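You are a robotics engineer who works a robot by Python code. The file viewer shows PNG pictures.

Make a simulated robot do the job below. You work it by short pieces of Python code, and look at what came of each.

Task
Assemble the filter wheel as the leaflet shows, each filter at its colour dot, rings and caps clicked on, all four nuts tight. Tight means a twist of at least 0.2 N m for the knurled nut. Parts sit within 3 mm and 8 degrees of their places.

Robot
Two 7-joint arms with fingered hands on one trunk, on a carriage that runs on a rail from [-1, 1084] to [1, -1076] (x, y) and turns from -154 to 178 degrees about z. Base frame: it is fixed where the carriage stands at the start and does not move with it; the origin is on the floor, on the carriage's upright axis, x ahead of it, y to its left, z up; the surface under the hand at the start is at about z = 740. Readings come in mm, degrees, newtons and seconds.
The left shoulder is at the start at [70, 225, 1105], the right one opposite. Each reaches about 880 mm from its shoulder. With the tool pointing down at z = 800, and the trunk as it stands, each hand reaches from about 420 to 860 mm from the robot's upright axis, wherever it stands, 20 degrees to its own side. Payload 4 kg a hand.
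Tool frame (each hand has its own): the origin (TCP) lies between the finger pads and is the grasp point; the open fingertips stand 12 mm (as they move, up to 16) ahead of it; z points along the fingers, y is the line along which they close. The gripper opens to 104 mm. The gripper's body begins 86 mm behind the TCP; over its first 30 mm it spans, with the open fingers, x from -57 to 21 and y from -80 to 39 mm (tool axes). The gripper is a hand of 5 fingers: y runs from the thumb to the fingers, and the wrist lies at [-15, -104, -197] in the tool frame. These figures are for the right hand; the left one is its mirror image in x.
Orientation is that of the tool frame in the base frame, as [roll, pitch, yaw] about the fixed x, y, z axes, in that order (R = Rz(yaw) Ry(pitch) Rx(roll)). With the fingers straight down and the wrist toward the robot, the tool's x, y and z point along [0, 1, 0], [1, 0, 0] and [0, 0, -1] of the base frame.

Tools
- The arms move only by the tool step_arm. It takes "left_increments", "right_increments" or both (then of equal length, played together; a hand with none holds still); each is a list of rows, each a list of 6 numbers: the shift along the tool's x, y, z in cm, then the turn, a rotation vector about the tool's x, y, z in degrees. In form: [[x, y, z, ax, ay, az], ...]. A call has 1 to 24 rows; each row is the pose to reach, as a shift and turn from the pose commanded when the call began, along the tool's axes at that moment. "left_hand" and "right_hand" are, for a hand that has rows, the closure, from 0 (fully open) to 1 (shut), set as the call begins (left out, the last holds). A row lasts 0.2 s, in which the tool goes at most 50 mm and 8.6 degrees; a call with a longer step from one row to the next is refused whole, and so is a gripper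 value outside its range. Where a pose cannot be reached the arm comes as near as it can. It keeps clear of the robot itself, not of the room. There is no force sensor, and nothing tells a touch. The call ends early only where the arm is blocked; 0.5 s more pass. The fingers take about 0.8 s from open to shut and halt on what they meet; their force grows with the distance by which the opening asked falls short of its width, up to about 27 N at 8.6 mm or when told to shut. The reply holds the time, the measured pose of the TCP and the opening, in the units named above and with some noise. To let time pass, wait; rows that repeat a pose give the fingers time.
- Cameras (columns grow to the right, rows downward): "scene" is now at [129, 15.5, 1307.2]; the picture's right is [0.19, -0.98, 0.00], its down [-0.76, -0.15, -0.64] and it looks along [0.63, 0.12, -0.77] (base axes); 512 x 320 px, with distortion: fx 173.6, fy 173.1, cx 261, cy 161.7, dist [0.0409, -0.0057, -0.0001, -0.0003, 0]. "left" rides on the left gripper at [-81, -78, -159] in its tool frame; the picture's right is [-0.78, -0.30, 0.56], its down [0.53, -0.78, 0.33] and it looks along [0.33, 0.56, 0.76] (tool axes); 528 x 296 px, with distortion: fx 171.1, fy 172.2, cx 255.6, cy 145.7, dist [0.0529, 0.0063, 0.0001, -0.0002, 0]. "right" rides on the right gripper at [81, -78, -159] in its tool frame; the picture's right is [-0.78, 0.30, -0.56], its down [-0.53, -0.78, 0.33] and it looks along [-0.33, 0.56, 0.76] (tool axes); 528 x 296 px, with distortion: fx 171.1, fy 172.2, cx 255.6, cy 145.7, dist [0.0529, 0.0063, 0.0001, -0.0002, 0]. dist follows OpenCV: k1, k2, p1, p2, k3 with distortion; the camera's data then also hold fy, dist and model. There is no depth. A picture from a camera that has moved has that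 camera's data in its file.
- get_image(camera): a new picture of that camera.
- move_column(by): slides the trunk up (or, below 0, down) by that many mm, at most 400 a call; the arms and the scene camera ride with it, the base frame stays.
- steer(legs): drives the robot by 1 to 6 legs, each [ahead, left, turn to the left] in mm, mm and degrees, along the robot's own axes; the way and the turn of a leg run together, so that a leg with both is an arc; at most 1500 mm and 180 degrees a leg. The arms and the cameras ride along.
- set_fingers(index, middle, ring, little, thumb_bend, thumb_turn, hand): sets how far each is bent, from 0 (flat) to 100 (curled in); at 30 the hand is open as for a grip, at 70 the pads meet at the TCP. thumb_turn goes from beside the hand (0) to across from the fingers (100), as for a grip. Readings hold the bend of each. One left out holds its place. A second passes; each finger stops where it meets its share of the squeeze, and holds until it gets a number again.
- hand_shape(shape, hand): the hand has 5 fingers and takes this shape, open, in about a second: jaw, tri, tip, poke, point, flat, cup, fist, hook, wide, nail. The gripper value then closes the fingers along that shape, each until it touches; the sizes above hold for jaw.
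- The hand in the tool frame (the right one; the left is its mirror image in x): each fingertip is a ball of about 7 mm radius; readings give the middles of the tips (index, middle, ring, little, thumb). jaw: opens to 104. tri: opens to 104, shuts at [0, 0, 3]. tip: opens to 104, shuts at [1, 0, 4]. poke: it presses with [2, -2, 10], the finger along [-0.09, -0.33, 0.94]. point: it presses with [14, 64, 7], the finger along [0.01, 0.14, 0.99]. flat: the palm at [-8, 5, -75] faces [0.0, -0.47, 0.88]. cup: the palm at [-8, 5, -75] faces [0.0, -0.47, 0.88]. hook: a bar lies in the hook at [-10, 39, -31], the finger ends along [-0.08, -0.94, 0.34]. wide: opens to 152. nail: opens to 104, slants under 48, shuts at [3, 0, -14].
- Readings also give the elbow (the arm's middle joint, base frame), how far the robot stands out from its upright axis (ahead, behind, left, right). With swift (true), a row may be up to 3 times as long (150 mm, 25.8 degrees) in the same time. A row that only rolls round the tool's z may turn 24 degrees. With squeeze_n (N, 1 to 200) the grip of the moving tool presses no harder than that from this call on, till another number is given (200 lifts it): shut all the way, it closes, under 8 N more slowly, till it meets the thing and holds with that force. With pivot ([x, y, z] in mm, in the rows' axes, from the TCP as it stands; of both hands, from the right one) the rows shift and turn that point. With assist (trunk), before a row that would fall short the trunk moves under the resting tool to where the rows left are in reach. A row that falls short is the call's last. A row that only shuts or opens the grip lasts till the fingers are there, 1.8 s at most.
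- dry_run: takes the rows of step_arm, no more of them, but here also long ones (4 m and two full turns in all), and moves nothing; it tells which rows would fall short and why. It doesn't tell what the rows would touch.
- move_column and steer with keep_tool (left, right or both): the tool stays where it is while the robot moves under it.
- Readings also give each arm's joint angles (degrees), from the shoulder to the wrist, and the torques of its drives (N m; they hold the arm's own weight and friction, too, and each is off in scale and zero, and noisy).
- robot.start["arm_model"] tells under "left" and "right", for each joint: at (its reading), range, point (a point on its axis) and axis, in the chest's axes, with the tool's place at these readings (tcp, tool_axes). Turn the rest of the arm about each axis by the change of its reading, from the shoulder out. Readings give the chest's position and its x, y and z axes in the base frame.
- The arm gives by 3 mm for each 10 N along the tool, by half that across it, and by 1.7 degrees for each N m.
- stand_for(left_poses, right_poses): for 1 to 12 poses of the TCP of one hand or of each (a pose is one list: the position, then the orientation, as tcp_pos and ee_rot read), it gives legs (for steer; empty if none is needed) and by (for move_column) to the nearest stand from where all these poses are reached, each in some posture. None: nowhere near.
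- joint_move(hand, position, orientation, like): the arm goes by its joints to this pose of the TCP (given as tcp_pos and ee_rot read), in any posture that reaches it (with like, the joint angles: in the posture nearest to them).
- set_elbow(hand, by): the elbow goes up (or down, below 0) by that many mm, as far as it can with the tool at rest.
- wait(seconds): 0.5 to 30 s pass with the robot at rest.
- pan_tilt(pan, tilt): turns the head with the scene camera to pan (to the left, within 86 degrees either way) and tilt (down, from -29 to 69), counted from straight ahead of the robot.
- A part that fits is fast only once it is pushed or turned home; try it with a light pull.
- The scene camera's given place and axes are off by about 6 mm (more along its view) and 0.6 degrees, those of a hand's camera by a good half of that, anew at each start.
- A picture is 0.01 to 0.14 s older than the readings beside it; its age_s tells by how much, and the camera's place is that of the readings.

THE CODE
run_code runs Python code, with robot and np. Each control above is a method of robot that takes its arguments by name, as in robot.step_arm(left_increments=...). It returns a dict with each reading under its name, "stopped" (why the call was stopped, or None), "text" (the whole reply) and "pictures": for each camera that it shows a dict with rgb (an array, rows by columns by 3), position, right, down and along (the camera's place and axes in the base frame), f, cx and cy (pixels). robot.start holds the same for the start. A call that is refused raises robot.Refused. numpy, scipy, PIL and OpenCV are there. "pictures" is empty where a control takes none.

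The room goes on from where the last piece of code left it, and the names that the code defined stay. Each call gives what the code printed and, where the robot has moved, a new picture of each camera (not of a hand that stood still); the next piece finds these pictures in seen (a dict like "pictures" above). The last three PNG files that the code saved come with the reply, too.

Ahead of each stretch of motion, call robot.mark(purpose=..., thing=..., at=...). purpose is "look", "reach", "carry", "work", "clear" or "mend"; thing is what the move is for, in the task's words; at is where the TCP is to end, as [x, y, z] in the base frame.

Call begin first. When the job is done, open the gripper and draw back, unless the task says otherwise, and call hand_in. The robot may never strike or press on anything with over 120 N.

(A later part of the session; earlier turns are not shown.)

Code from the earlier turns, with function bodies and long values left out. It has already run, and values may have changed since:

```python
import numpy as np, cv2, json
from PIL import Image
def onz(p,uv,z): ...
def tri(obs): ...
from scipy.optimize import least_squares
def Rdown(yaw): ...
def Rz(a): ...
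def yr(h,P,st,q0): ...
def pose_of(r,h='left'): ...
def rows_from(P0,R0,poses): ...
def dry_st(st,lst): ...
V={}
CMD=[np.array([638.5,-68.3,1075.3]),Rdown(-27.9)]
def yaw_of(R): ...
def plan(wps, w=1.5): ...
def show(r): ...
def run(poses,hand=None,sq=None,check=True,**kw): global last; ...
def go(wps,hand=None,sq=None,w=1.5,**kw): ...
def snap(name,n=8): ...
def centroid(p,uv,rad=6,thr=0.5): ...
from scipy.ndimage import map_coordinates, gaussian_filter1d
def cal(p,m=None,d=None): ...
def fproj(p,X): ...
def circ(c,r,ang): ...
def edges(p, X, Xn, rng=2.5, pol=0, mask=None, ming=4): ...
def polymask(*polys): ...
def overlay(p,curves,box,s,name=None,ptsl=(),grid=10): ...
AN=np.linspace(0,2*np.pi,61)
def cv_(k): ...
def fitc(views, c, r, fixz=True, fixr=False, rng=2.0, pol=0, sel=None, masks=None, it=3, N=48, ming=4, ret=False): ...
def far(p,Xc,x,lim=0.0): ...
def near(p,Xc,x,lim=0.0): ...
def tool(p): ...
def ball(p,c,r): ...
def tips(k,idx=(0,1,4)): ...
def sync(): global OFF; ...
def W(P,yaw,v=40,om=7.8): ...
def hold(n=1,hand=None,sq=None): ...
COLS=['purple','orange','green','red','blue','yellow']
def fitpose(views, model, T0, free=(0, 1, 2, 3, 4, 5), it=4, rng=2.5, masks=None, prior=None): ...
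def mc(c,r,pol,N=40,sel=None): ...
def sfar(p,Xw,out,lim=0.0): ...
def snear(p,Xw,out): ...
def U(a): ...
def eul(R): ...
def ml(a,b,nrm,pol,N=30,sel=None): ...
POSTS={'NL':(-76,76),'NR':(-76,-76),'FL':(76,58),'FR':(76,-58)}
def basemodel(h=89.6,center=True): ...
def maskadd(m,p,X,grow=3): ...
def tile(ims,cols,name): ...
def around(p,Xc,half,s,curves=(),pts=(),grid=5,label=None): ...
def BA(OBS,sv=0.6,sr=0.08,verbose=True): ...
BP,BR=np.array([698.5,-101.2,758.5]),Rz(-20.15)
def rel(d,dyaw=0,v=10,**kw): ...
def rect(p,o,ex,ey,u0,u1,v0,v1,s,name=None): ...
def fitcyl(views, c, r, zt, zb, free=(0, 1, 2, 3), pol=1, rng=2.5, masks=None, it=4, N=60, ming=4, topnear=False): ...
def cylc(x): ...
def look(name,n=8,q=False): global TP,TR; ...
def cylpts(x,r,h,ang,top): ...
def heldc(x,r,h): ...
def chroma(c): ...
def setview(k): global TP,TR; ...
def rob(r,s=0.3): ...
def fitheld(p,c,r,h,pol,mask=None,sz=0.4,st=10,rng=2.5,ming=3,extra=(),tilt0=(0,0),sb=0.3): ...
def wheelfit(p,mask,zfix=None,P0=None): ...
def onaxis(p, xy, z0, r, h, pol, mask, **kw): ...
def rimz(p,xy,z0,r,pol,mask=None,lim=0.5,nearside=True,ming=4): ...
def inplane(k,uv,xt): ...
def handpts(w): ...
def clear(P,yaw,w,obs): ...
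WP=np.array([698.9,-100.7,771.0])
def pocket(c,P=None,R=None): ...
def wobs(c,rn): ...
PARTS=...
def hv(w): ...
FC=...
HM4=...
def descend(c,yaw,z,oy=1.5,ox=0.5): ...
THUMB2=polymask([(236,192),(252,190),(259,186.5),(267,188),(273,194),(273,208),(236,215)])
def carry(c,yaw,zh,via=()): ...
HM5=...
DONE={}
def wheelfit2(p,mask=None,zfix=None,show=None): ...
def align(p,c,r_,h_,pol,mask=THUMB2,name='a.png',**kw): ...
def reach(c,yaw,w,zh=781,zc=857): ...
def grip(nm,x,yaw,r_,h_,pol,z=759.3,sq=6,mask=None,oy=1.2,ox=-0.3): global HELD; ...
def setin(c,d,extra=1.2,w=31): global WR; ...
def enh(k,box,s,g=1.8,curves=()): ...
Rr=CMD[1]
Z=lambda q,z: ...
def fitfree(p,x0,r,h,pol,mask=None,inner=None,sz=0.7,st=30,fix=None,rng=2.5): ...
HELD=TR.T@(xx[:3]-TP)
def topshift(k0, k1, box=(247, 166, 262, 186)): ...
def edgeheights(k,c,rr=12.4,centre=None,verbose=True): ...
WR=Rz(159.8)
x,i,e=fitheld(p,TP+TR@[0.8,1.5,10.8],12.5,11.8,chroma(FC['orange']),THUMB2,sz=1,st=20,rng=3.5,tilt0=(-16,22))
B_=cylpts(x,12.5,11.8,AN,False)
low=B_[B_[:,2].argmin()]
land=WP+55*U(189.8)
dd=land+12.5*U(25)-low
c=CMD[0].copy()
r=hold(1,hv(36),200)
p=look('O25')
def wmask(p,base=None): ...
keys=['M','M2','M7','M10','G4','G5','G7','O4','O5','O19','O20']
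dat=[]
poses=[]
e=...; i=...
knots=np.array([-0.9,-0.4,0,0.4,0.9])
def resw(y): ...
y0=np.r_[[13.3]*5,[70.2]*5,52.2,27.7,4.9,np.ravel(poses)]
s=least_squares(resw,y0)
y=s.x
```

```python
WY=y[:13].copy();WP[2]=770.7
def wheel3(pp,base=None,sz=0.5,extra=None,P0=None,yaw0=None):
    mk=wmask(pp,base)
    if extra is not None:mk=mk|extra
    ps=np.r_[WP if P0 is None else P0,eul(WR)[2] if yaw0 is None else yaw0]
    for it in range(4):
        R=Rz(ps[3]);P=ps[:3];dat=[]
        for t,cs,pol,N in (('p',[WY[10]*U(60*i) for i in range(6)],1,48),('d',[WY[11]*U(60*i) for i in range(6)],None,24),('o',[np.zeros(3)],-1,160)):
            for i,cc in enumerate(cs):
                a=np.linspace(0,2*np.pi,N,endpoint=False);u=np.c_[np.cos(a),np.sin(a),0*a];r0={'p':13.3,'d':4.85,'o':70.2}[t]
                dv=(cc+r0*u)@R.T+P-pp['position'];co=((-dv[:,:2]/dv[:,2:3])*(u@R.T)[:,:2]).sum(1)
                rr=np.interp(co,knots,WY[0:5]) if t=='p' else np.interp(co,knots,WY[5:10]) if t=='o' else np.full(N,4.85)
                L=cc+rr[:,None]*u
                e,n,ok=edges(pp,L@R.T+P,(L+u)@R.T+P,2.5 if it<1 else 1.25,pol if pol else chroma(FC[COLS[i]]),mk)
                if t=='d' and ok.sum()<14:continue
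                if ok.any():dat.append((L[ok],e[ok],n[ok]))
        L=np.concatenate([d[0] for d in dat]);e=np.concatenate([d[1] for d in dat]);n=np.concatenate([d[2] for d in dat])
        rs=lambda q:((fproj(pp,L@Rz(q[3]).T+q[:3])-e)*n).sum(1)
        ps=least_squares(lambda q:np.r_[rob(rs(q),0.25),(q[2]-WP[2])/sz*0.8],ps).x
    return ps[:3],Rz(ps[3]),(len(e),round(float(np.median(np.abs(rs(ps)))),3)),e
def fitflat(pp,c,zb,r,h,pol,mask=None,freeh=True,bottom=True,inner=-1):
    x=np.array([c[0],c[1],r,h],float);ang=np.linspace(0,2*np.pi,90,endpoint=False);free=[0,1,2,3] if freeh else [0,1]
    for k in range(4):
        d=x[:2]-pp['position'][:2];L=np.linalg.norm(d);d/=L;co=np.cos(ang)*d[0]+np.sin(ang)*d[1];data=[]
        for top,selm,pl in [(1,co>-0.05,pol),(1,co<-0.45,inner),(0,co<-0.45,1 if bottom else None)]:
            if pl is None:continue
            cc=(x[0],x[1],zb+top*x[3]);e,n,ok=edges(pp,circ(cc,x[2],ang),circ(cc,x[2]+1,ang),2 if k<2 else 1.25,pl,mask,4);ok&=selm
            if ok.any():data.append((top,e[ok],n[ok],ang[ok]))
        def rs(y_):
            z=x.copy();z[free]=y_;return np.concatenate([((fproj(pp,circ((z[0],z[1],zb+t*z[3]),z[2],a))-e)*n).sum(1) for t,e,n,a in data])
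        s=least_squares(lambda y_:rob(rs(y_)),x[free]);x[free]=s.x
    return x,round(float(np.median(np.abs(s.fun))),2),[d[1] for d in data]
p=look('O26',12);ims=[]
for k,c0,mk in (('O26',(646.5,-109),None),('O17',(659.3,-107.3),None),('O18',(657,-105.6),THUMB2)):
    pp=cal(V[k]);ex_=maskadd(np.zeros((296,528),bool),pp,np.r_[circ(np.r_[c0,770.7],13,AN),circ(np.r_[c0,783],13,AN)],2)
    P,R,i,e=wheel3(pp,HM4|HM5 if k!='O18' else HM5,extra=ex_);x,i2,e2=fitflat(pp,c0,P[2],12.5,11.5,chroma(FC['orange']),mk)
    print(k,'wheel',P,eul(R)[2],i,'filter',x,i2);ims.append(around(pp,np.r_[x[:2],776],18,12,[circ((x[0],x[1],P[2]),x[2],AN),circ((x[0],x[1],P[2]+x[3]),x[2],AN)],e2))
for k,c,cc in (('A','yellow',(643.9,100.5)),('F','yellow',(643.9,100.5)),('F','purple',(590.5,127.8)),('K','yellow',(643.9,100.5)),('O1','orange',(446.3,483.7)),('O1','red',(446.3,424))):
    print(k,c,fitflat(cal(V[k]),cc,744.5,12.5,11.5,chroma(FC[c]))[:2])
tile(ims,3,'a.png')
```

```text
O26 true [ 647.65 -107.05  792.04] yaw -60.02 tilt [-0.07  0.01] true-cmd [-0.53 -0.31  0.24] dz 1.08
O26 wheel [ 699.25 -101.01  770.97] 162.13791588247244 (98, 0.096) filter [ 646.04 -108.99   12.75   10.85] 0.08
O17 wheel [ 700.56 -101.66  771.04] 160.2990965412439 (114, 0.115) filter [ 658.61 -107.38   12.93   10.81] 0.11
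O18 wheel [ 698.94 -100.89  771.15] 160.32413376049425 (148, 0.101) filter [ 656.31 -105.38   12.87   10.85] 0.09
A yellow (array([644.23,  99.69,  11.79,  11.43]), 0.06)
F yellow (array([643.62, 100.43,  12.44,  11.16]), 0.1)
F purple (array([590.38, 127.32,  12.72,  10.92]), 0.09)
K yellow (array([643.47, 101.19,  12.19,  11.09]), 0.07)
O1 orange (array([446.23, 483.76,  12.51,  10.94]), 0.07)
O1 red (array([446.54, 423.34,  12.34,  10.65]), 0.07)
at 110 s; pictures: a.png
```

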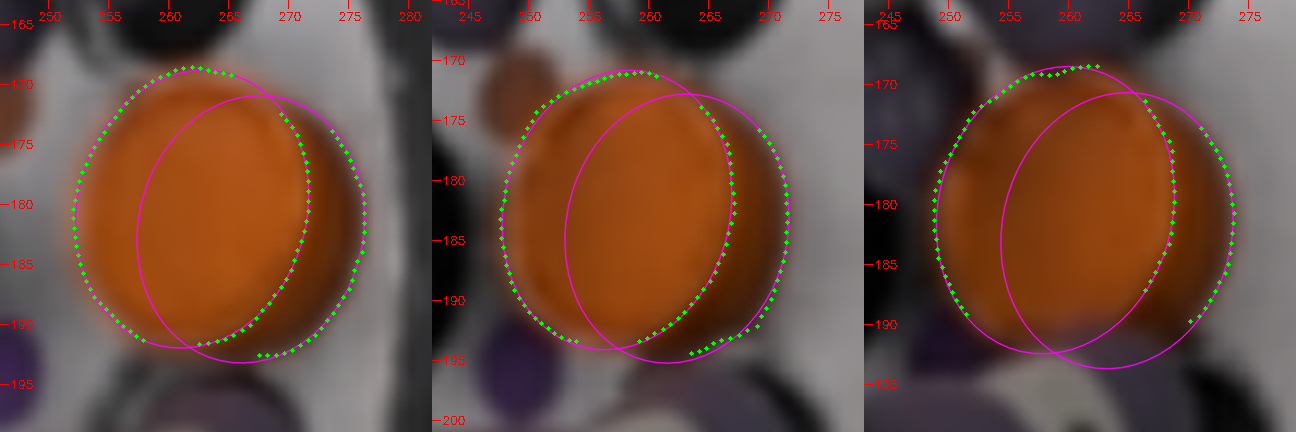

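```python
FH=11.0;ZT=745.0;WR=Rz(162.1)
p=setview('O26');sync()
tg=np.array([646.04,-108.99,0])-Rr@[0.2,1.8,0]
r=go([W(tg+[0,0,790],-60,5),W(tg+[0,0,786.8],-60,3)],w=1)
r=hold(1,1.0,7);print(r['left_fingertips'])
p=look('O27',12);sync()
ex_=maskadd(np.zeros((296,528),bool),p,np.r_[circ((646,-109,770.7),13,AN),circ((646,-109,783),13,AN)],2)
P,R,i,e=wheel3(p,HM5,extra=ex_);x,i2,e2=fitflat(p,(646,-109),P[2],12.5,11,chroma(FC['orange']),THUMB2);print(P,eul(R)[2],i,x,i2,'tcp-wheel',TP[2]-P[2])
def topfit(p,c,r_,pol,mask=THUMB2,inner=-1):
    x,i,e=fitflat(p,c[:2],c[2]-11,r_,11,pol,mask,freeh=False,bottom=False,inner=inner);return np.r_[x[:2],c[2]],i,e
T,i,e=topfit(p,np.r_[x[:2],P[2]+11],12.75,chroma(FC['orange']));print(T,i);TOP=TR.T@(T-TP);print('top in tool',TOP)
overlay(p,[circ(T,12.75,AN),circ(T-[0,0,11],12.75,AN)],(235,155,285,205),14,'b.png',e)
```

```text
t 110.9 tcp [ 646.9 -107.6  786.9] yaw -59.9 rot [-179.9, -0.1, 30.1] cmd [ 645.49 -107.22  786.56] w 37.5  
t 112.3 tcp [ 646.9 -107.5  787.1] yaw -59.9 rot [-179.9, -0.1, 30.1] cmd [ 645.49 -107.22  786.56] w 19.6  
[[-8.2, 17.1, 4.1], [8.2, 15.9, 4.5], [25.2, -6.7, -57.6], [36.4, -8.0, -64.3], [0.4, -18.3, 2.7]]
O27 true [ 645.39 -106.98  786.83] yaw -60.03 tilt [0.02 0.05] true-cmd [-0.11  0.25  0.28] dz 0.62
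[ 699.32 -100.32  770.99] 162.21613672022636 (121, 0.095) [ 646.91 -108.92   12.87   10.44] 0.12 tcp-wheel 15.843049063131048
[ 646.5  -108.95  781.99] 0.15
top in tool [-0.03  2.27  4.84]
at 112 s; pictures: scene, left, b.png
```

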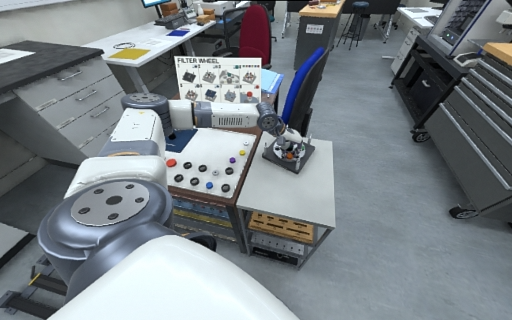

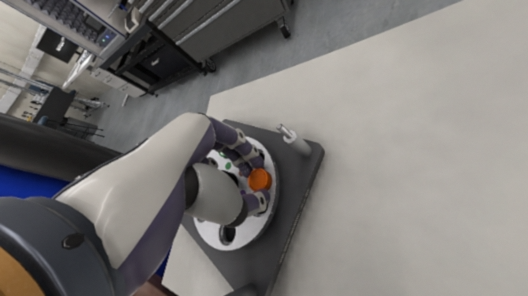

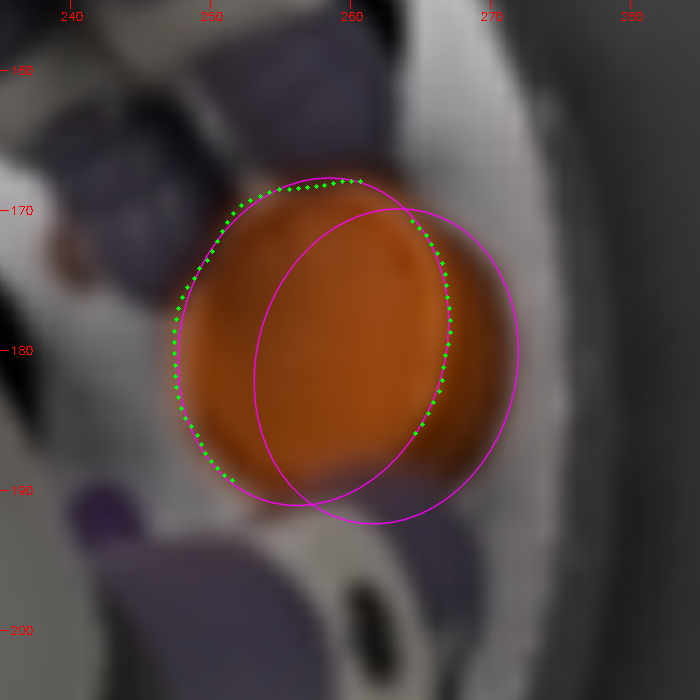

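```python
def rimrows(k,c):
    # u of far and near top rim along the middle rows
    im=V[k]['rgb'].astype(float);ch=im@(-chroma(FC[c]));lum=im.mean(2);u=np.arange(243,276,0.1);out=[]
    for v in (178,180,182):
        a=gaussian_filter1d(map_coordinates(ch,[np.full(len(u),v),u],order=3),4,order=1);b=gaussian_filter1d(map_coordinates(lum,[np.full(len(u),v),u],order=3),4,order=1)
        uf=u[:110][a[:110].argmax()];m_=(u>uf+16)&(u<uf+22);out.append((uf,u[m_][b[m_].argmin()]))
    return np.mean(out,0)
def align2(name,c,r_=12.75,h_=11,pol=None,fn='a.png',mask=THUMB2):
    global WR
    p=look(name,12);T,i,e=topfit(p,TP+TR@TOP,r_,chroma(FC[c]) if pol is None else pol,mask)
    P,R,i2,e2=wheel3(p);WR=R;q=pocket(c,P,R);d=q-(T-[0,0,h_])
    print('top in tool',TR.T@(T-TP),i,'wheel',P,'%.2f'%eul(R)[2],i2,'\n pocket-bottom',d,'in tool',TR.T@d,'rim u',rimrows(name,c))
    overlay(p,[circ(T,r_,AN),circ(q,13.6,AN)],(235,155,290,205),14,fn,e);return d
print(rimrows('O27','orange'))
d=pocket('orange',P,R)-T;c=CMD[0].copy()
r=go([(c+[0,0,4],Rr,4),(c+[d[0],d[1],4],Rr,12),(c+[d[0],d[1],2.2],Rr,3)],w=1)
d=align2('O28','orange')
```

```text
[247.47 266.9 ]
t 113.7 tcp [ 658.6 -134.7  788.4] yaw -59.9 rot [-180.0, 0.0, 30.1] cmd [ 659.66 -133.67  788.76] w 18.5  
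O28 true [ 659.14 -134.79  788.59] yaw -59.97 tilt [-0.08  0.04] true-cmd [-0.52 -1.12 -0.17] dz -0.44
top in tool [0.02 2.05 4.84] 0.14 wheel [ 698.4  -102.4   770.41] 162.47 (270, 0.106) 
 pocket-bottom [-0.27 -1.1  -2.34] in tool [-0.79  0.82  2.34] rim u [247.57 266.83]
at 114 s; pictures: scene, left, a.png
```

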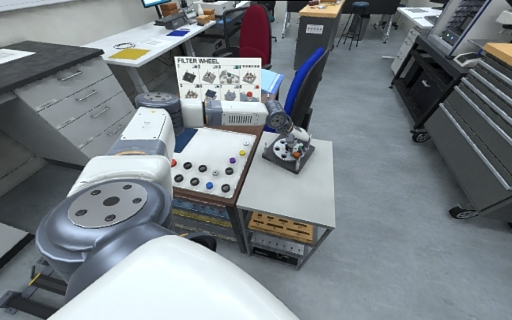

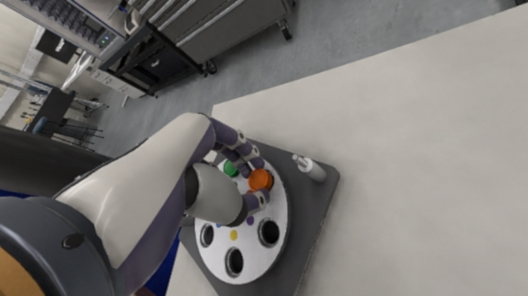

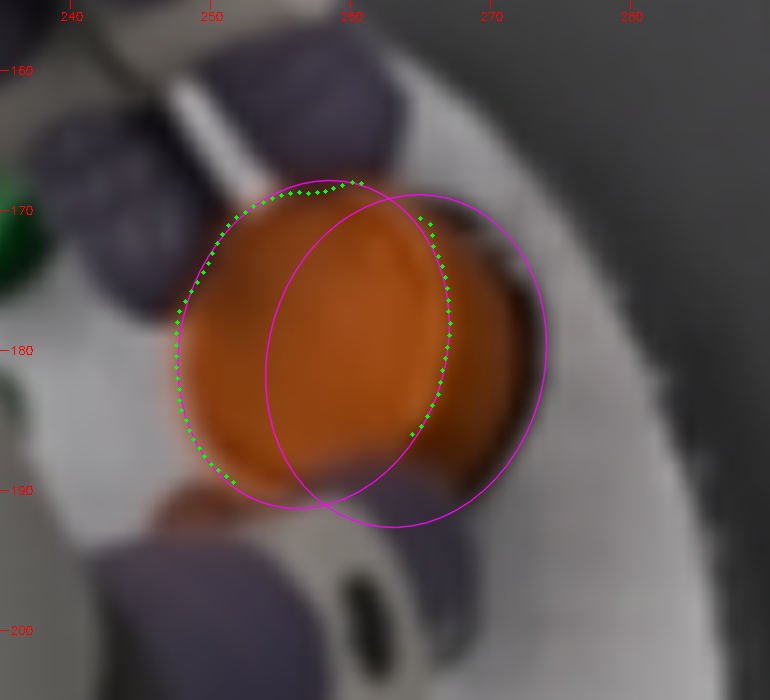

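```python
c=CMD[0]+Rr@[-0.6,0.7,0]
r=go([(c+[0,0,-0.7],Rr,1.2),(c+[0,0,-4.6],Rr,1.8)],w=1)
d=align2('O29','orange');print('tcp z',TP[2])
```

```text
t 114.9 tcp [ 658.9 -136.6  784.9] yaw -59.9 rot [-180.0, 0.0, 30.1] cmd [ 659.49 -134.57  784.16] w 18.5  
O29 true [ 659.56 -133.74  784.81] yaw -59.99 tilt [0.11 0.03] true-cmd [0.08 0.84 0.65] dz 0.21
top in tool [0.01 2.29 4.84] 0.15 wheel [ 699.21 -100.13  770.85] 162.41 (270, 0.109) 
 pocket-bottom [-0.06  0.38  1.88] in tool [ 0.14 -0.36 -1.88] rim u [247.5  266.77]
tcp z 784.8094718807753
at 115 s; pictures: scene, left, a.png
```

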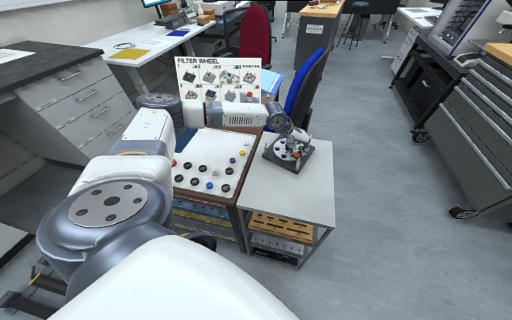

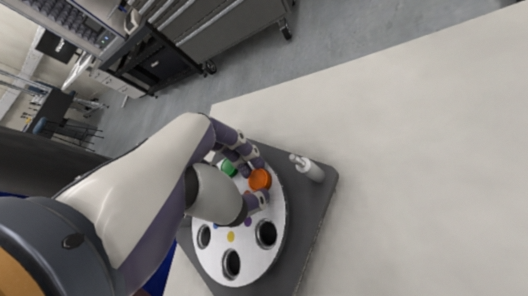

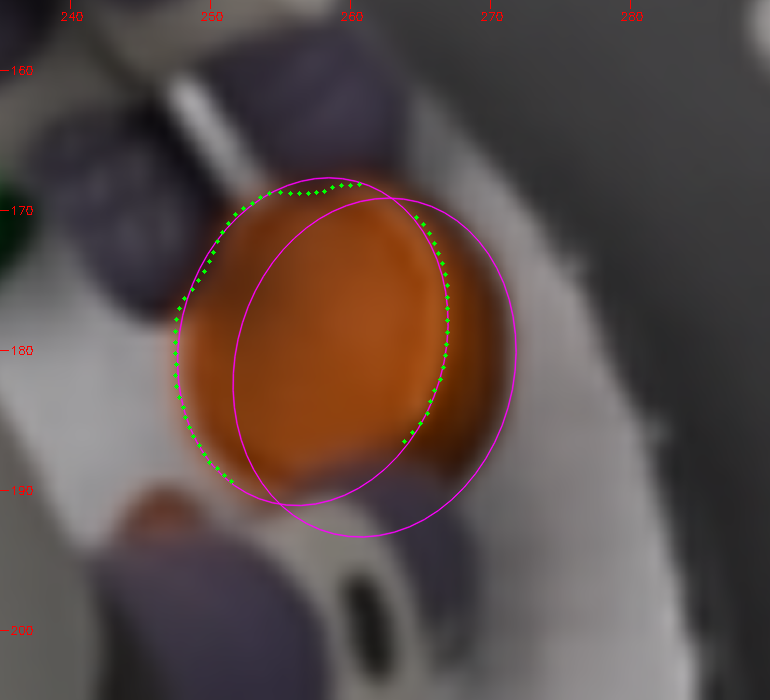

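```python
r=rel((0,0.1,-1.8),0,1.8)
d=align2('O30','orange')
```

```text
t 115.6 tcp [ 659.1 -136.5  784.3] yaw -60.0 rot [179.9, -0.1, 30.0] cmd [ 659.49 -134.47  782.36] w 18.5  
O30 true [ 660.82 -134.8   784.07] yaw -59.98 tilt [0.02 0.04] true-cmd [ 1.33 -0.32  1.71] dz 0.54
top in tool [0.01 2.07 4.84] 0.15 wheel [ 700.41 -100.98  770.86] 162.38 (249, 0.1) 
 pocket-bottom [-0.01  0.42  2.63] in tool [ 0.2  -0.37 -2.63] rim u [247.53 266.87]
at 116 s; pictures: scene, a.png
```

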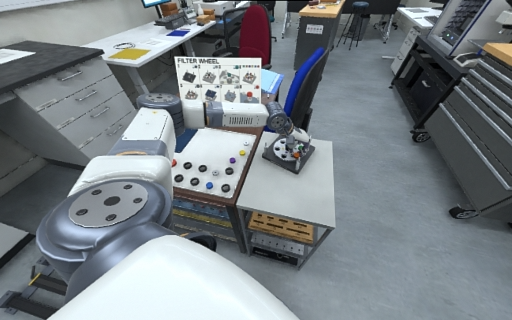

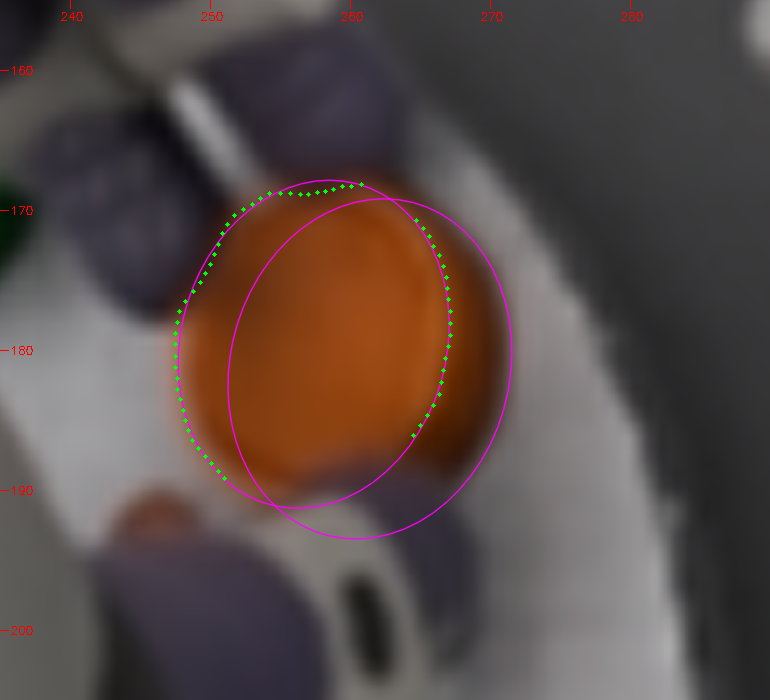

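```python
def seated(name,c,fn='b.png',base=None):
    p=look(name,12);P,R,i,e=wheel3(p,HM4|HM5 if base is None else base);q=pocket(c,P,R)
    zf=rimz(p,q,q[2]+7.5,12.6,chroma(FC[c]),nearside=False,lim=0.6)[0]-P[2];zn=rimz(p,q,q[2]+7.5,12.6,-1,nearside=True,lim=0.7,ming=3)[0]-P[2]
    print(c,'far top %.1f near top %.1f'%(zf,zn),'wheel yaw %.1f'%eul(R)[2])
    tile([enh(name,(240,160,282,202),12,1.5,[circ(q,13.5,AN),circ(q+[0,0,7.3],12.5,AN)]),enh(name,(240,160,282,202),12,1.5)],2,fn);return R
r=run([(CMD[0]+[0,0,1.5],CMD[1])]*2,hand=hv(31),sq=200,check=False)
WR=seated('O31','orange')
```

```text
t 116.5 tcp [ 658.9 -136.6  784.5] yaw -60.0 rot [-180.0, -0.1, 30.0] cmd [ 659.49 -134.47  783.86] w 30.5  
O31 true [ 660.61 -134.9   784.27] yaw -59.99 tilt [-0.01  0.08] true-cmd [ 1.12 -0.43  0.41] dz 0.54
orange far top 8.0 near top 7.4 wheel yaw 162.4
at 117 s; pictures: scene, left, b.png
```

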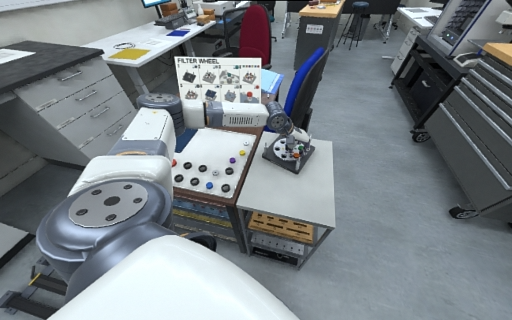

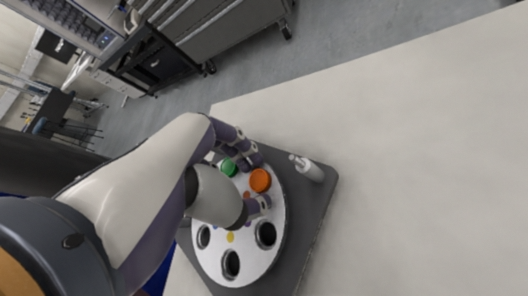

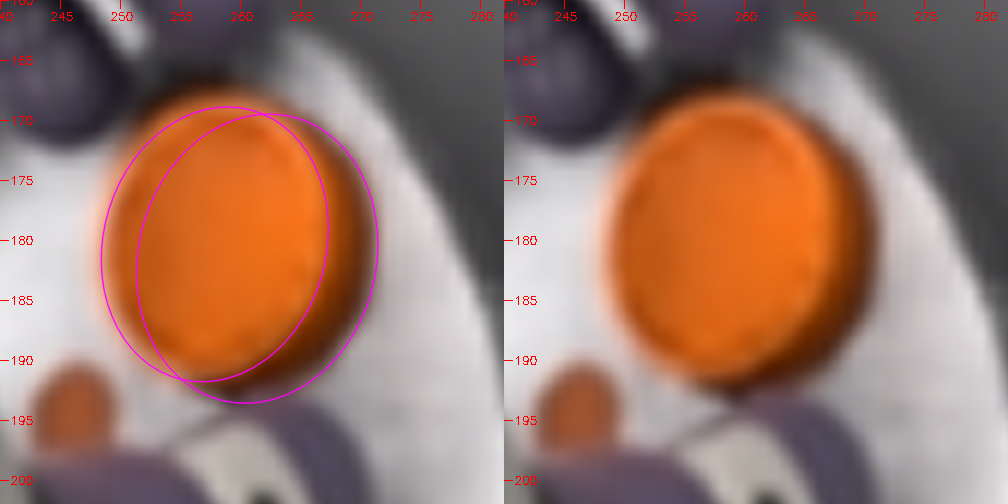

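```python
PARTS['purple']=(590.4,127.5)
def hoverfit(name,c,xy,r_=12.5,h_=11,pol=None):
    p=look(name);sync();pol=chroma(FC[c]) if pol is None else pol
    x0,i,e=fitcyl([p],xy,r_,ZT+h_,ZT,free=(0,1),pol=pol,masks=[HM4],rng=4)
    x,i,e=fitflat(p,x0,ZT,r_,h_,pol,HM4);print('hover',x0[:2],x,i,TR.T@(np.r_[x[:2],ZT+h_]-TP))
    Image.fromarray(around(p,np.r_[x[:2],750],30,9,[circ((x[0],x[1],ZT),x[2],AN),circ((x[0],x[1],ZT+x[3]),x[2],AN)],e)).save('b.png');return x
def grip2(name,c,x,yaw,z=760.7,r_=12.6,h_=11,pol=None,sq=7,oy=2.0,ox=0.2,mask=THUMB2):
    global TOP,HELD
    pol=chroma(FC[c]) if pol is None else pol
    r=descend(x,yaw,z,oy,ox);p=look(name+'a',q=True);z0=TP[2]
    xa,i,e=fitflat(p,x,ZT,r_,h_,pol,HM4);print('before',xa,i,TR.T@(np.r_[xa[:2],ZT+h_]-TP))
    r=hold(1,1.0,sq);print(r['left_fingertips'])
    p=look(name+'b',12);sync()
    T,i,e=topfit(p,np.r_[(TP+TR@[ox,oy,0])[:2],ZT+h_],r_,pol,mask);TOP=TR.T@(T-TP);HELD=TOP.copy()
    print('z',z0,TP[2],'top in tool',TOP,i,'rim u',rimrows(name+'b',c) if c in FC else '')
    overlay(p,[circ(T,r_,AN),circ(T-[0,0,h_],r_,AN)],(235,155,285,205),11,'c.png',e);return r
robot.mark(purpose='reach',thing='purple filter',at=[590.4,127.5,760.7])
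OFF=np.array([0.,0.,0.5])
r=reach(PARTS['purple'],25,None)
x=hoverfit('P1','purple',PARTS['purple'])
```

```text
t 120.3 tcp [589.4 126.3 779.4] yaw 24.9 rot [179.9, 0.1, 114.9] cmd [589.22 126.95 780.5 ] w 31.2  
P1 true [589.77 126.87 779.4 ] yaw 24.89 tilt [ 0.18 -0.01] true-cmd [ 0.54 -0.09 -1.1 ] dz 0.01
hover [590.57 128.14] [590.13 127.26  10.94  14.83] 0.17 [ 0.24  0.43 23.4 ]
at 120 s; pictures: scene, left, b.png
```

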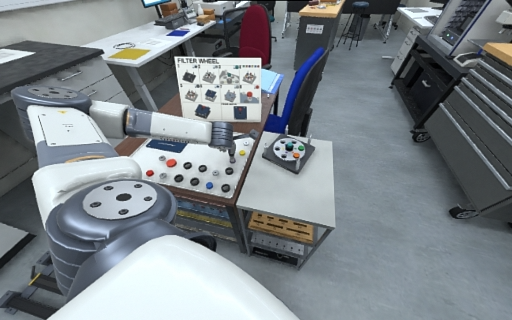

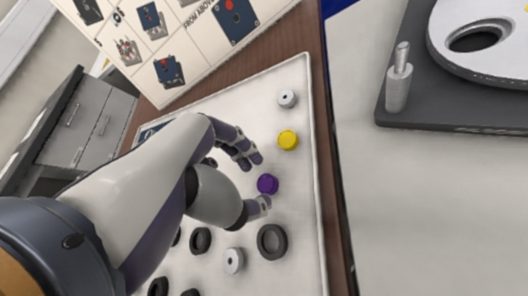

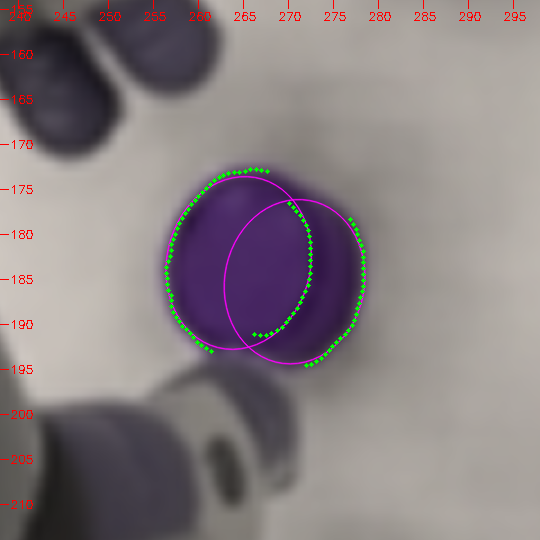

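```python
FING=polymask([(232,150),(270,150),(268,170.5),(256,171),(253,176),(249,180),(232,180)])
def sil(p,c,zb,r_=12.5,h_=11,mask=None,pol=1,rng=2.5):
    x,i,e=fitcyl([p],c,r_,zb+h_,zb,free=(0,1,2),pol=pol,masks=None if mask is None else [mask],rng=rng,N=90,ming=6);return x,i,e
for k,c0,zb,mk in (('O26',(646.04,-108.99),770.97,HM4),('O27',(646.5,-108.95),770.99,THUMB2|FING),('O1',(446.23,483.76),745,HM4),('P1',(590.5,128),745,HM4)):
    print(k,c0,sil(cal(V[k]),c0,zb,mask=mk)[:2])
def grip2(name,c,x,yaw,z=760.7,r_=12.5,h_=11,pol=1,sq=7,oy=2.0,ox=0.2,m0=None,m1=None):
    global TOP,HELD,REF
    r=descend(x,yaw,z,oy,ox);p=look(name+'a',q=True);z0=TP[2]
    xa,i,e=sil(p,x,ZT,r_,h_,HM4 if m0 is None else m0,pol);print('before',xa,i,TR.T@(np.r_[xa[:2],ZT+h_]-TP))
    r=hold(1,1.0,sq);print(r['left_fingertips'])
    p=look(name+'b',12);sync();REF=name+'b'
    xb,i,e=sil(p,(TP+TR@(TR.T@(np.r_[xa[:2],ZT+h_]-tool(V[name+'a'])[0])))[:2],ZT,r_,h_,THUMB2|FING if m1 is None else m1,pol);T=np.r_[xb[:2],ZT+h_];TOP=TR.T@(T-TP);HELD=TOP.copy()
    print('z',z0,TP[2],'fit',xb,i,'top in tool',TOP)
    overlay(p,cylc(xb),(235,155,285,205),11,'c.png',e);return r
x=sil(cal(V['P1']),(590.5,128),ZT,mask=HM4)[0]
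r=grip2('P','purple',x,25)
```

```text
O26 (646.04, -108.99) (array([ 645.48, -108.78,   12.23,  781.97,  770.97]), (80, 0.13))
O27 (646.5, -108.95) (array([ 646.16, -108.74,   12.23,  781.99,  770.99]), (41, 0.1))
O1 (446.23, 483.76) (array([445.88, 483.79,  12.4 , 756.  , 745.  ]), (85, 0.09))
P1 (590.5, 128) (array([590.77, 128.62,  12.26, 756.  , 745.  ]), (84, 0.07))
t 121.6 tcp [588.6 127.3 761.9] yaw 24.9 rot [179.9, 0.2, 114.9] cmd [588.5  127.68 761.8 ] w 31.2  
before [591.01 130.4   12.46 756.   745.  ] (84, 0.08) [1.16 3.2  5.66]
t 122.9 tcp [588.5 127.5 762.4] yaw 24.9 rot [179.9, 0.1, 114.9] cmd [588.5  127.68 761.8 ] w 16.2  
[[-8.7, 15.5, 4.6], [9.0, 14.9, 4.2], [25.5, -6.7, -59.8], [35.8, -6.6, -65.9], [-0.5, -17.1, 3.3]]
Pb true [588.48 128.27 762.17] yaw 24.93 tilt [0.14 0.02] true-cmd [-0.02  0.59  0.36] dz 0.55
z 761.6519652015729 762.1655365276882 fit [589.47 128.95  12.54 756.   745.  ] (39, 0.06) top in tool [0.2  1.17 6.17]
at 123 s; pictures: scene, left, c.png
```

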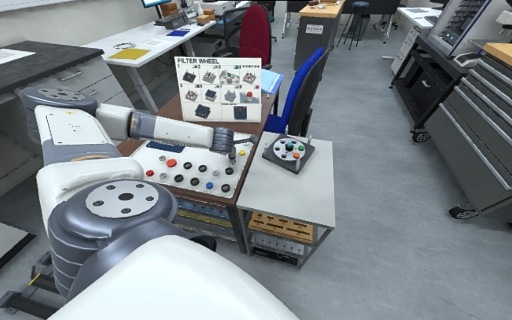

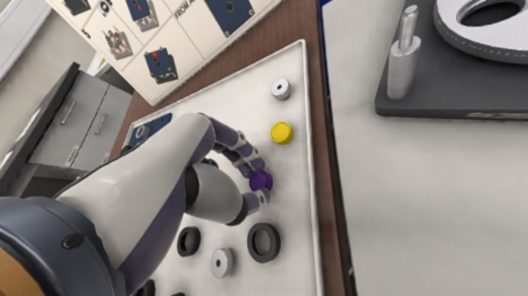

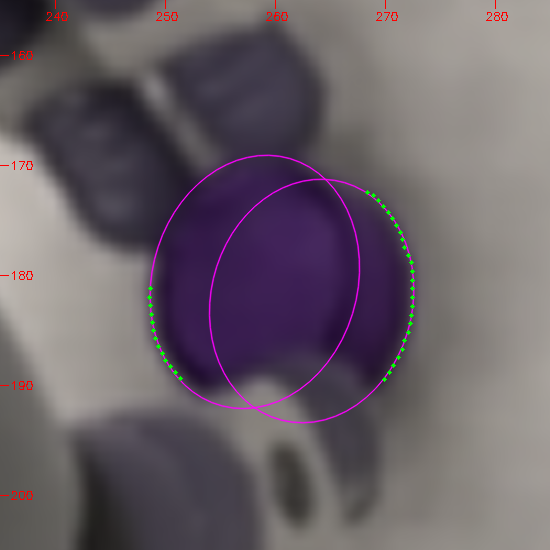

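```python
def track(k0,k1,c,box=(247,168,273,192),mask=None):
    out=[]
    for k in (k0,k1):
        im=V[k]['rgb'].astype(np.float32);ch=im@(-chroma(FC[c])).astype(np.float32);out.append(ch/np.percentile(ch[174:188,252:266],70))
    x0,y0,x1,y1=box;yy,xx=np.mgrid[y0:y1,x0:x1].astype(float);a=np.clip(out[0][y0:y1,x0:x1],0,0.75);m_=~(THUMB2)[y0:y1,x0:x1]&(xx<262)
    s=least_squares(lambda y:(np.clip(map_coordinates(out[1],[yy+y[1],xx+y[0]],order=3),0,0.75)-a)[m_],[0.01,0.01],diff_step=None,x_scale=1,jac='3-point')
    return s.x
robot.mark(purpose='carry',thing='purple filter to its pocket',at=list(pocket('purple')+[0,0,14]))
r=rel((0,0,12),0,6)
p=look('P2',12);print(track('Pb','P2','purple'))
xb,i,e=fitcyl([p],(TP+TR@TOP)[:2],12.5,TP[2]-TOP[2],TP[2]-TOP[2]-11,free=(0,1,2),masks=[THUMB2|FING],N=90,ming=6);print(xb,i,TR.T@(np.r_[xb[:2],xb[3]]-TP))
tile([enh('Pb',(240,160,282,202),12,2.2),enh('P2',(240,160,282,202),12,2.2)],2,'b.png')
```

```text
t 124.1 tcp [589.  126.1 775.1] yaw 24.9 rot [179.9, 0.2, 114.9] cmd [588.5  127.68 773.8 ] w 3.7  
P2 true [589.98 125.88 774.73] yaw 24.89 tilt [ 0.19 -0.08] true-cmd [ 1.48 -1.8   0.93] dz 0.86
[-7.51 -5.66]
[588.05 126.02  11.18 768.56 757.56] (16, 0.35) [ 0.95 -1.71  6.16]
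at 124 s; pictures: scene, left, b.png
```

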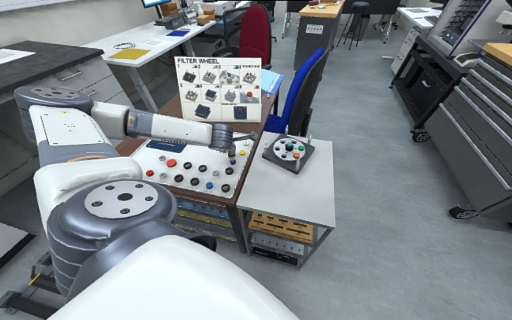

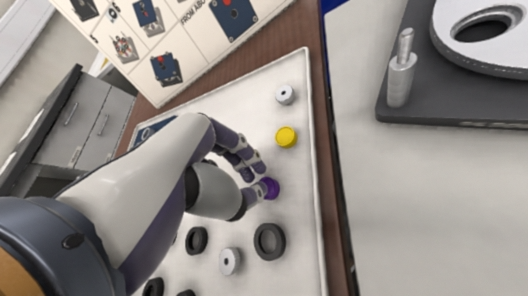

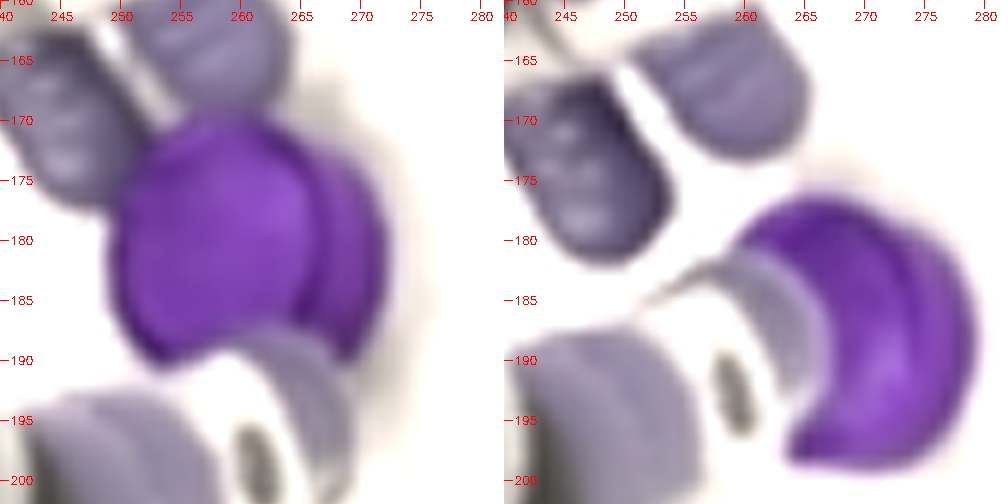

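```python
robot.mark(purpose='mend',thing='purple filter slipped from the pinch',at=[585,127,760.3])
r=hold(1,hv(33),200)
p=look('P3');sync()
x,i,e=sil(p,onz(p,(267,187),756),ZT,mask=HM4,rng=4);print(x,i,TR.T@(np.r_[x[:2],756]-TP))
overlay(p,cylc(x),(235,155,295,215),11,'b.png',e)
```

```text
t 125.0 tcp [589.  126.1 774.9] yaw 24.9 rot [179.9, 0.1, 114.9] cmd [588.5  127.68 773.8 ] w 31.1  
P3 true [590.06 125.93 774.54] yaw 24.89 tilt [ 0.18 -0.06] true-cmd [ 1.57 -1.75  0.74] dz 0.84
[585.   124.23  12.58 756.   745.  ] (66, 0.05) [ 0.64 -5.35 18.53]
at 125 s; pictures: scene, left, b.png
```

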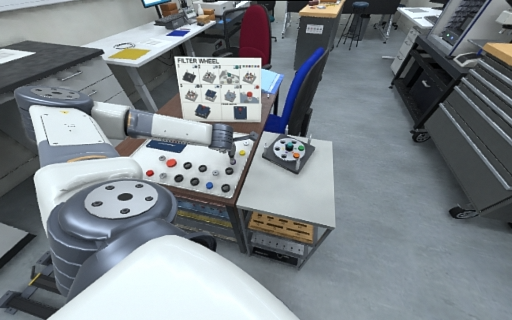

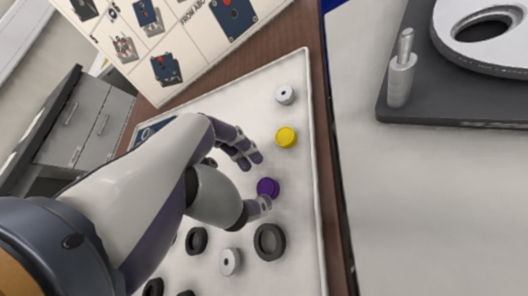

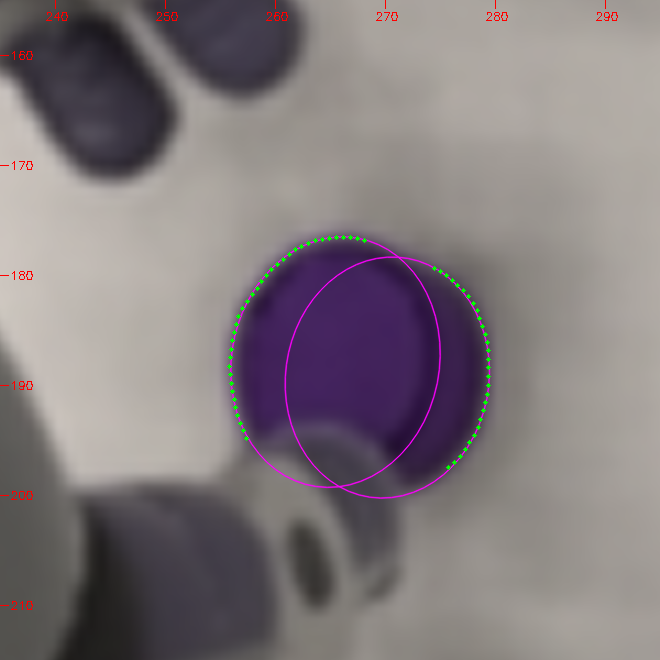

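```python
def descend(c,yaw,z,oy=1.5,ox=0.5,za=17):
    tg=np.array([c[0],c[1],0.])-Rdown(yaw)@[ox,oy,0];yw=yaw+(yaw_of(CMD[1])-yaw_of(TR))
    a=tg-np.r_[OFF[:2],0];z1=min(z+za,CMD[0][2]-1)
    return go([(a+[0,0,z1],yw,14),(a+[0,0,z-0.5],yw,7)],w=1)
r=grip2('P4','purple',x,25,z=760.1)
robot.mark(purpose='carry',thing='purple filter to its pocket',at=list(pocket('purple')+[0,0,14]))
r=rel((0,0,12),0,6)
p=look('P5',12);print(track('P4b','P5','purple'))
xb,i,e=fitcyl([p],(TP+TR@TOP)[:2],12.5,TP[2]-TOP[2],TP[2]-TOP[2]-11,free=(0,1,2),masks=[THUMB2|FING],N=90,ming=6);print(xb,i,TR.T@(np.r_[xb[:2],xb[3]]-TP))
tile([enh('P4b',(240,160,282,202),12,2.2),enh('P5',(240,160,282,202),12,2.2)],2,'b.png')
```

```text
t 126.1 tcp [582.5 125.  760. ] yaw 25.3 rot [180.0, 0.1, 115.3] cmd [581.71 124.96 759.6 ] w 31.1  
before [584.49 125.2   12.49 756.   745.  ] (79, 0.07) [0.07 1.72 3.87]
t 127.3 tcp [582.3 125.  760.1] yaw 25.3 rot [180.0, 0.1, 115.3] cmd [581.71 124.96 759.6 ] w 18.8  
[[-8.5, 16.4, 4.2], [8.4, 15.4, 4.5], [25.1, -7.5, -57.2], [35.6, -8.3, -64.1], [-0.3, -16.7, 3.4]]
P4b true [582.81 124.37 759.99] yaw 25.28 tilt [0.17 0.01] true-cmd [ 1.1  -0.59  0.39] dz 0.27
z 759.8653756793892 759.9853315697192 fit [584.1  125.56  12.53 756.   745.  ] (39, 0.07) top in tool [0.54 1.67 3.99]
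t 128.4 tcp [582.7 124.4 771. ] yaw 25.3 rot [180.0, 0.1, 115.3] cmd [581.71 124.96 771.6 ] w 18.3  
P5 true [581.85 122.97 770.77] yaw 25.32 tilt [ 0.25 -0.11] true-cmd [ 0.14 -1.99 -0.83] dz 0.53
[-0.15 -0.18]
[583.41 124.42  12.46 766.79 755.79] (39, 0.07) [0.66 2.02 3.99]
at 128 s; pictures: scene, left, c.png, b.png
```

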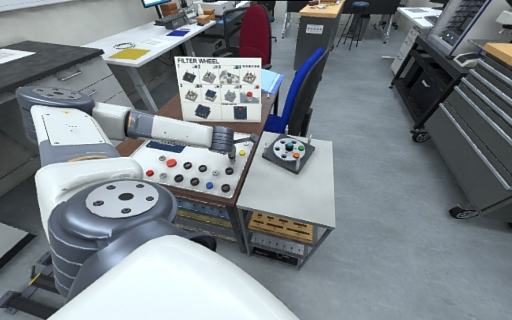

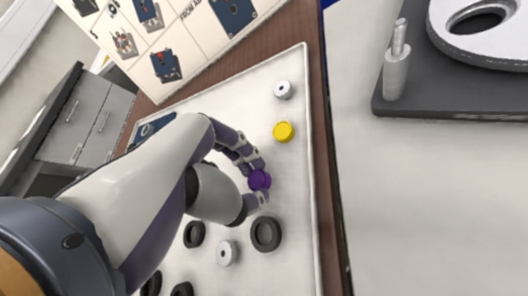

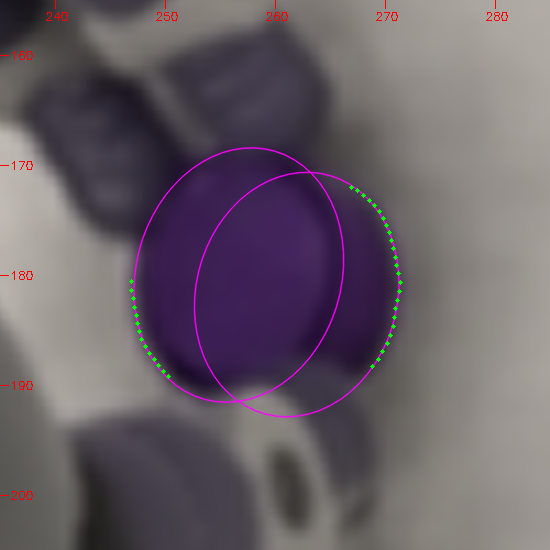

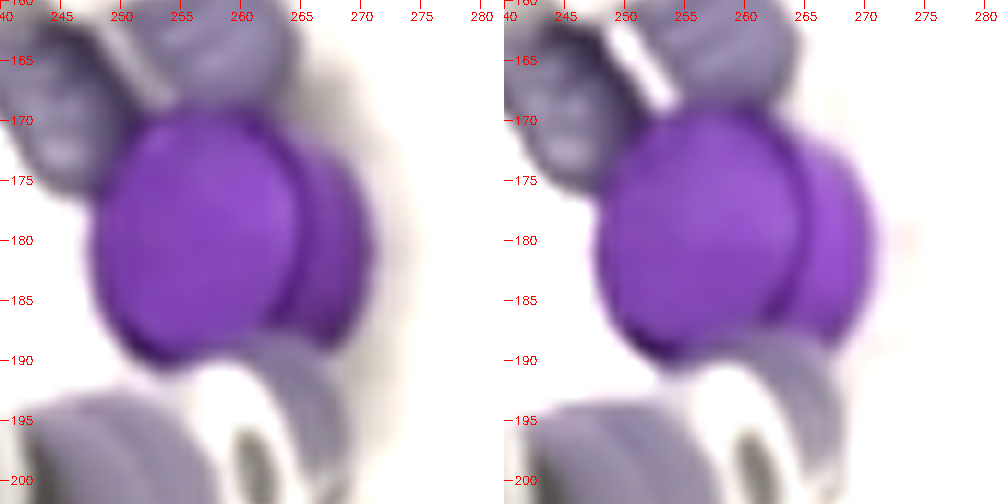

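```python
TOP=np.array([0.62,1.9,3.99]);HELD=TOP.copy();REF='P5'
DONE['orange']=(12.5,8.5)
def align3(name,c,h_=11,r_=12.5,fn='a.png',tc=None,zq=0):
    global WR
    p=look(name,12);sh=track(REF,name,c if tc is None else tc);T0=TP+TR@TOP;T=onz(p,fproj(p,T0)[0]+sh,T0[2])
    P,R,i2,e2=wheel3(p);WR=R;q=pocket(c,P,R)+[0,0,zq];d=q-(T-[0,0,h_])
    print('shift px',sh,'wheel',P,'%.2f'%eul(R)[2],i2,'\n pocket-bottom',d,'in tool',TR.T@d)
    tile([enh(name,(238,158,284,204),12,1.8,[circ(T,r_,AN),circ(T-[0,0,h_],r_,AN),circ(q,13.6,AN)]),enh(name,(238,158,284,204),12,1.8)],2,fn);return d
def carry(c,yaw,zh):
    tg=np.array([c[0],c[1],0.])-Rdown(yaw)@[HELD[0],HELD[1],0];s=CMD[0];y0=yaw_of(CMD[1])
    d=tg-np.r_[s[:2],0];L=np.linalg.norm(d);u=d/L;f=max(0.3,1-200/L)
    wp=[(s+[0,0,12],CMD[1],14),(np.r_[(s+u*L*min(0.12,f/2))[:2],820],y0+(yaw-y0)*0.12,35),(np.r_[(s+u*L*f)[:2],858],y0+(yaw-y0)*f,44),W(tg+[0,0,858],yaw,42),W(tg+[0,0,zh+15],yaw,22),W(tg+[0,0,zh],yaw,10)]
    return go(wp)
OFF=np.array([0.2,-0.3,0.2])
r=carry(pocket('purple'),75,790)
d=align3('P6','purple')
```

```text
t 131.7 tcp [649.4 -87.5 789.5] yaw 74.8 rot [180.0, -0.2, 164.8] cmd [649.06 -86.57 789.8 ] w 17.5  
P6 true [650.85 -87.58 789.2 ] yaw 74.73 tilt [-0.16  0.19] true-cmd [ 1.79 -1.01 -0.6 ] dz 0.71
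shift px [-0.99  0.12] wheel [699.29 -98.9  771.09] 162.31 (373, 0.119) 
 pocket-bottom [-0.15  1.73 -3.13] in tool [0.59 1.62 3.13]
at 132 s; pictures: scene, left, a.png
```

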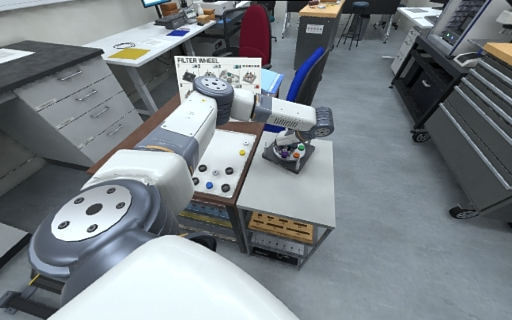

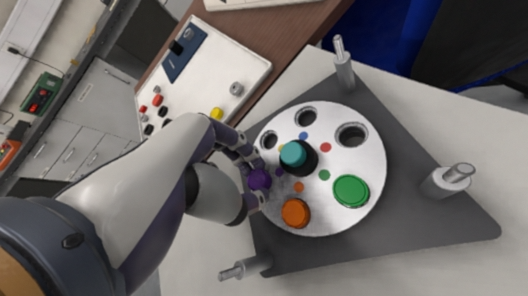

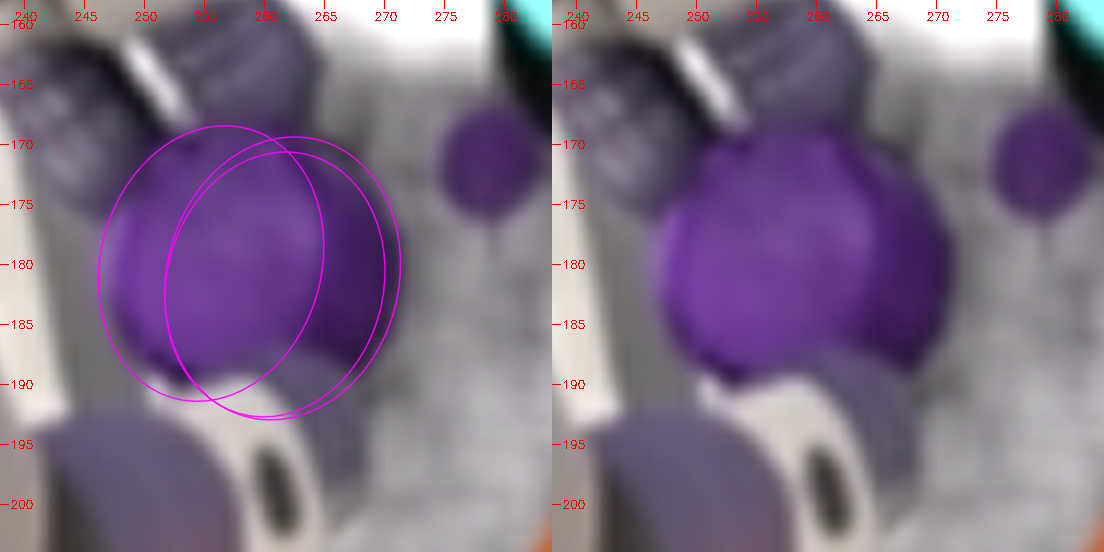

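```python
tile([enh('P5',(240,160,280,200),16,1.7),enh('P6',(240,160,280,200),16,2.0)],2,'a.png')
for k in ('P4b','P5','P6'):
    im=V[k]['rgb'].astype(float)
    for v in (181,186):print(k,v,' '.join('%d:%d/%d'%(u,im[v,u,1],im[v,u,2]-im[v,u,1]) for u in list(range(244,253))+list(range(261,274))))
```

```text
P4b 181 244:140/-5 245:138/-4 246:132/1 247:83/14 248:38/31 249:28/44 250:28/48 251:28/49 252:29/49 261:32/53 262:33/52 263:35/51 264:33/48 265:21/46 266:23/45 267:27/45 268:28/43 269:27/40 270:30/31 271:52/19 272:85/6 273:96/0
P4b 186 244:142/-5 245:141/-6 246:139/-3 247:128/2 248:80/15 249:37/29 250:26/40 251:28/46 252:31/50 261:31/46 262:27/41 263:17/38 264:18/37 265:23/37 266:23/37 267:21/38 268:21/34 269:27/27 270:52/16 271:84/6 272:98/0 273:103/-3
P5 181 244:181/-6 245:181/-5 246:171/1 247:95/15 248:37/33 249:31/45 250:32/49 251:32/49 252:33/50 261:34/53 262:35/52 263:37/50 264:31/49 265:26/51 266:36/54 267:38/56 268:37/56 269:37/51 270:46/40 271:79/23 272:106/8 273:111/0
P5 186 244:174/-6 245:172/-6 246:172/-4 247:161/2 248:101/15 249:45/30 250:32/42 251:31/46 252:33/47 261:31/41 262:21/39 263:21/40 264:29/43 265:32/46 266:31/48 267:31/47 268:33/43 269:47/32 270:81/19 271:110/7 272:119/1 273:120/-3
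P6 181 244:63/1 245:62/7 246:59/22 247:50/40 248:35/52 249:32/54 250:36/53 251:36/52 252:36/50 261:31/46 262:31/46 263:31/46 264:27/44 265:21/42 266:18/40 267:17/37 268:17/35 269:17/33 270:16/27 271:26/16 272:49/8 273:61/3
P6 186 244:60/0 245:61/1 246:60/4 247:56/10 248:38/22 249:24/35 250:28/44 251:31/48 252:31/50 261:31/39 262:26/37 263:23/35 264:17/33 265:14/32 266:14/30 267:14/31 268:15/28 269:17/23 270:30/15 271:53/7 272:69/3 273:73/2
at 132 s; pictures: a.png
```

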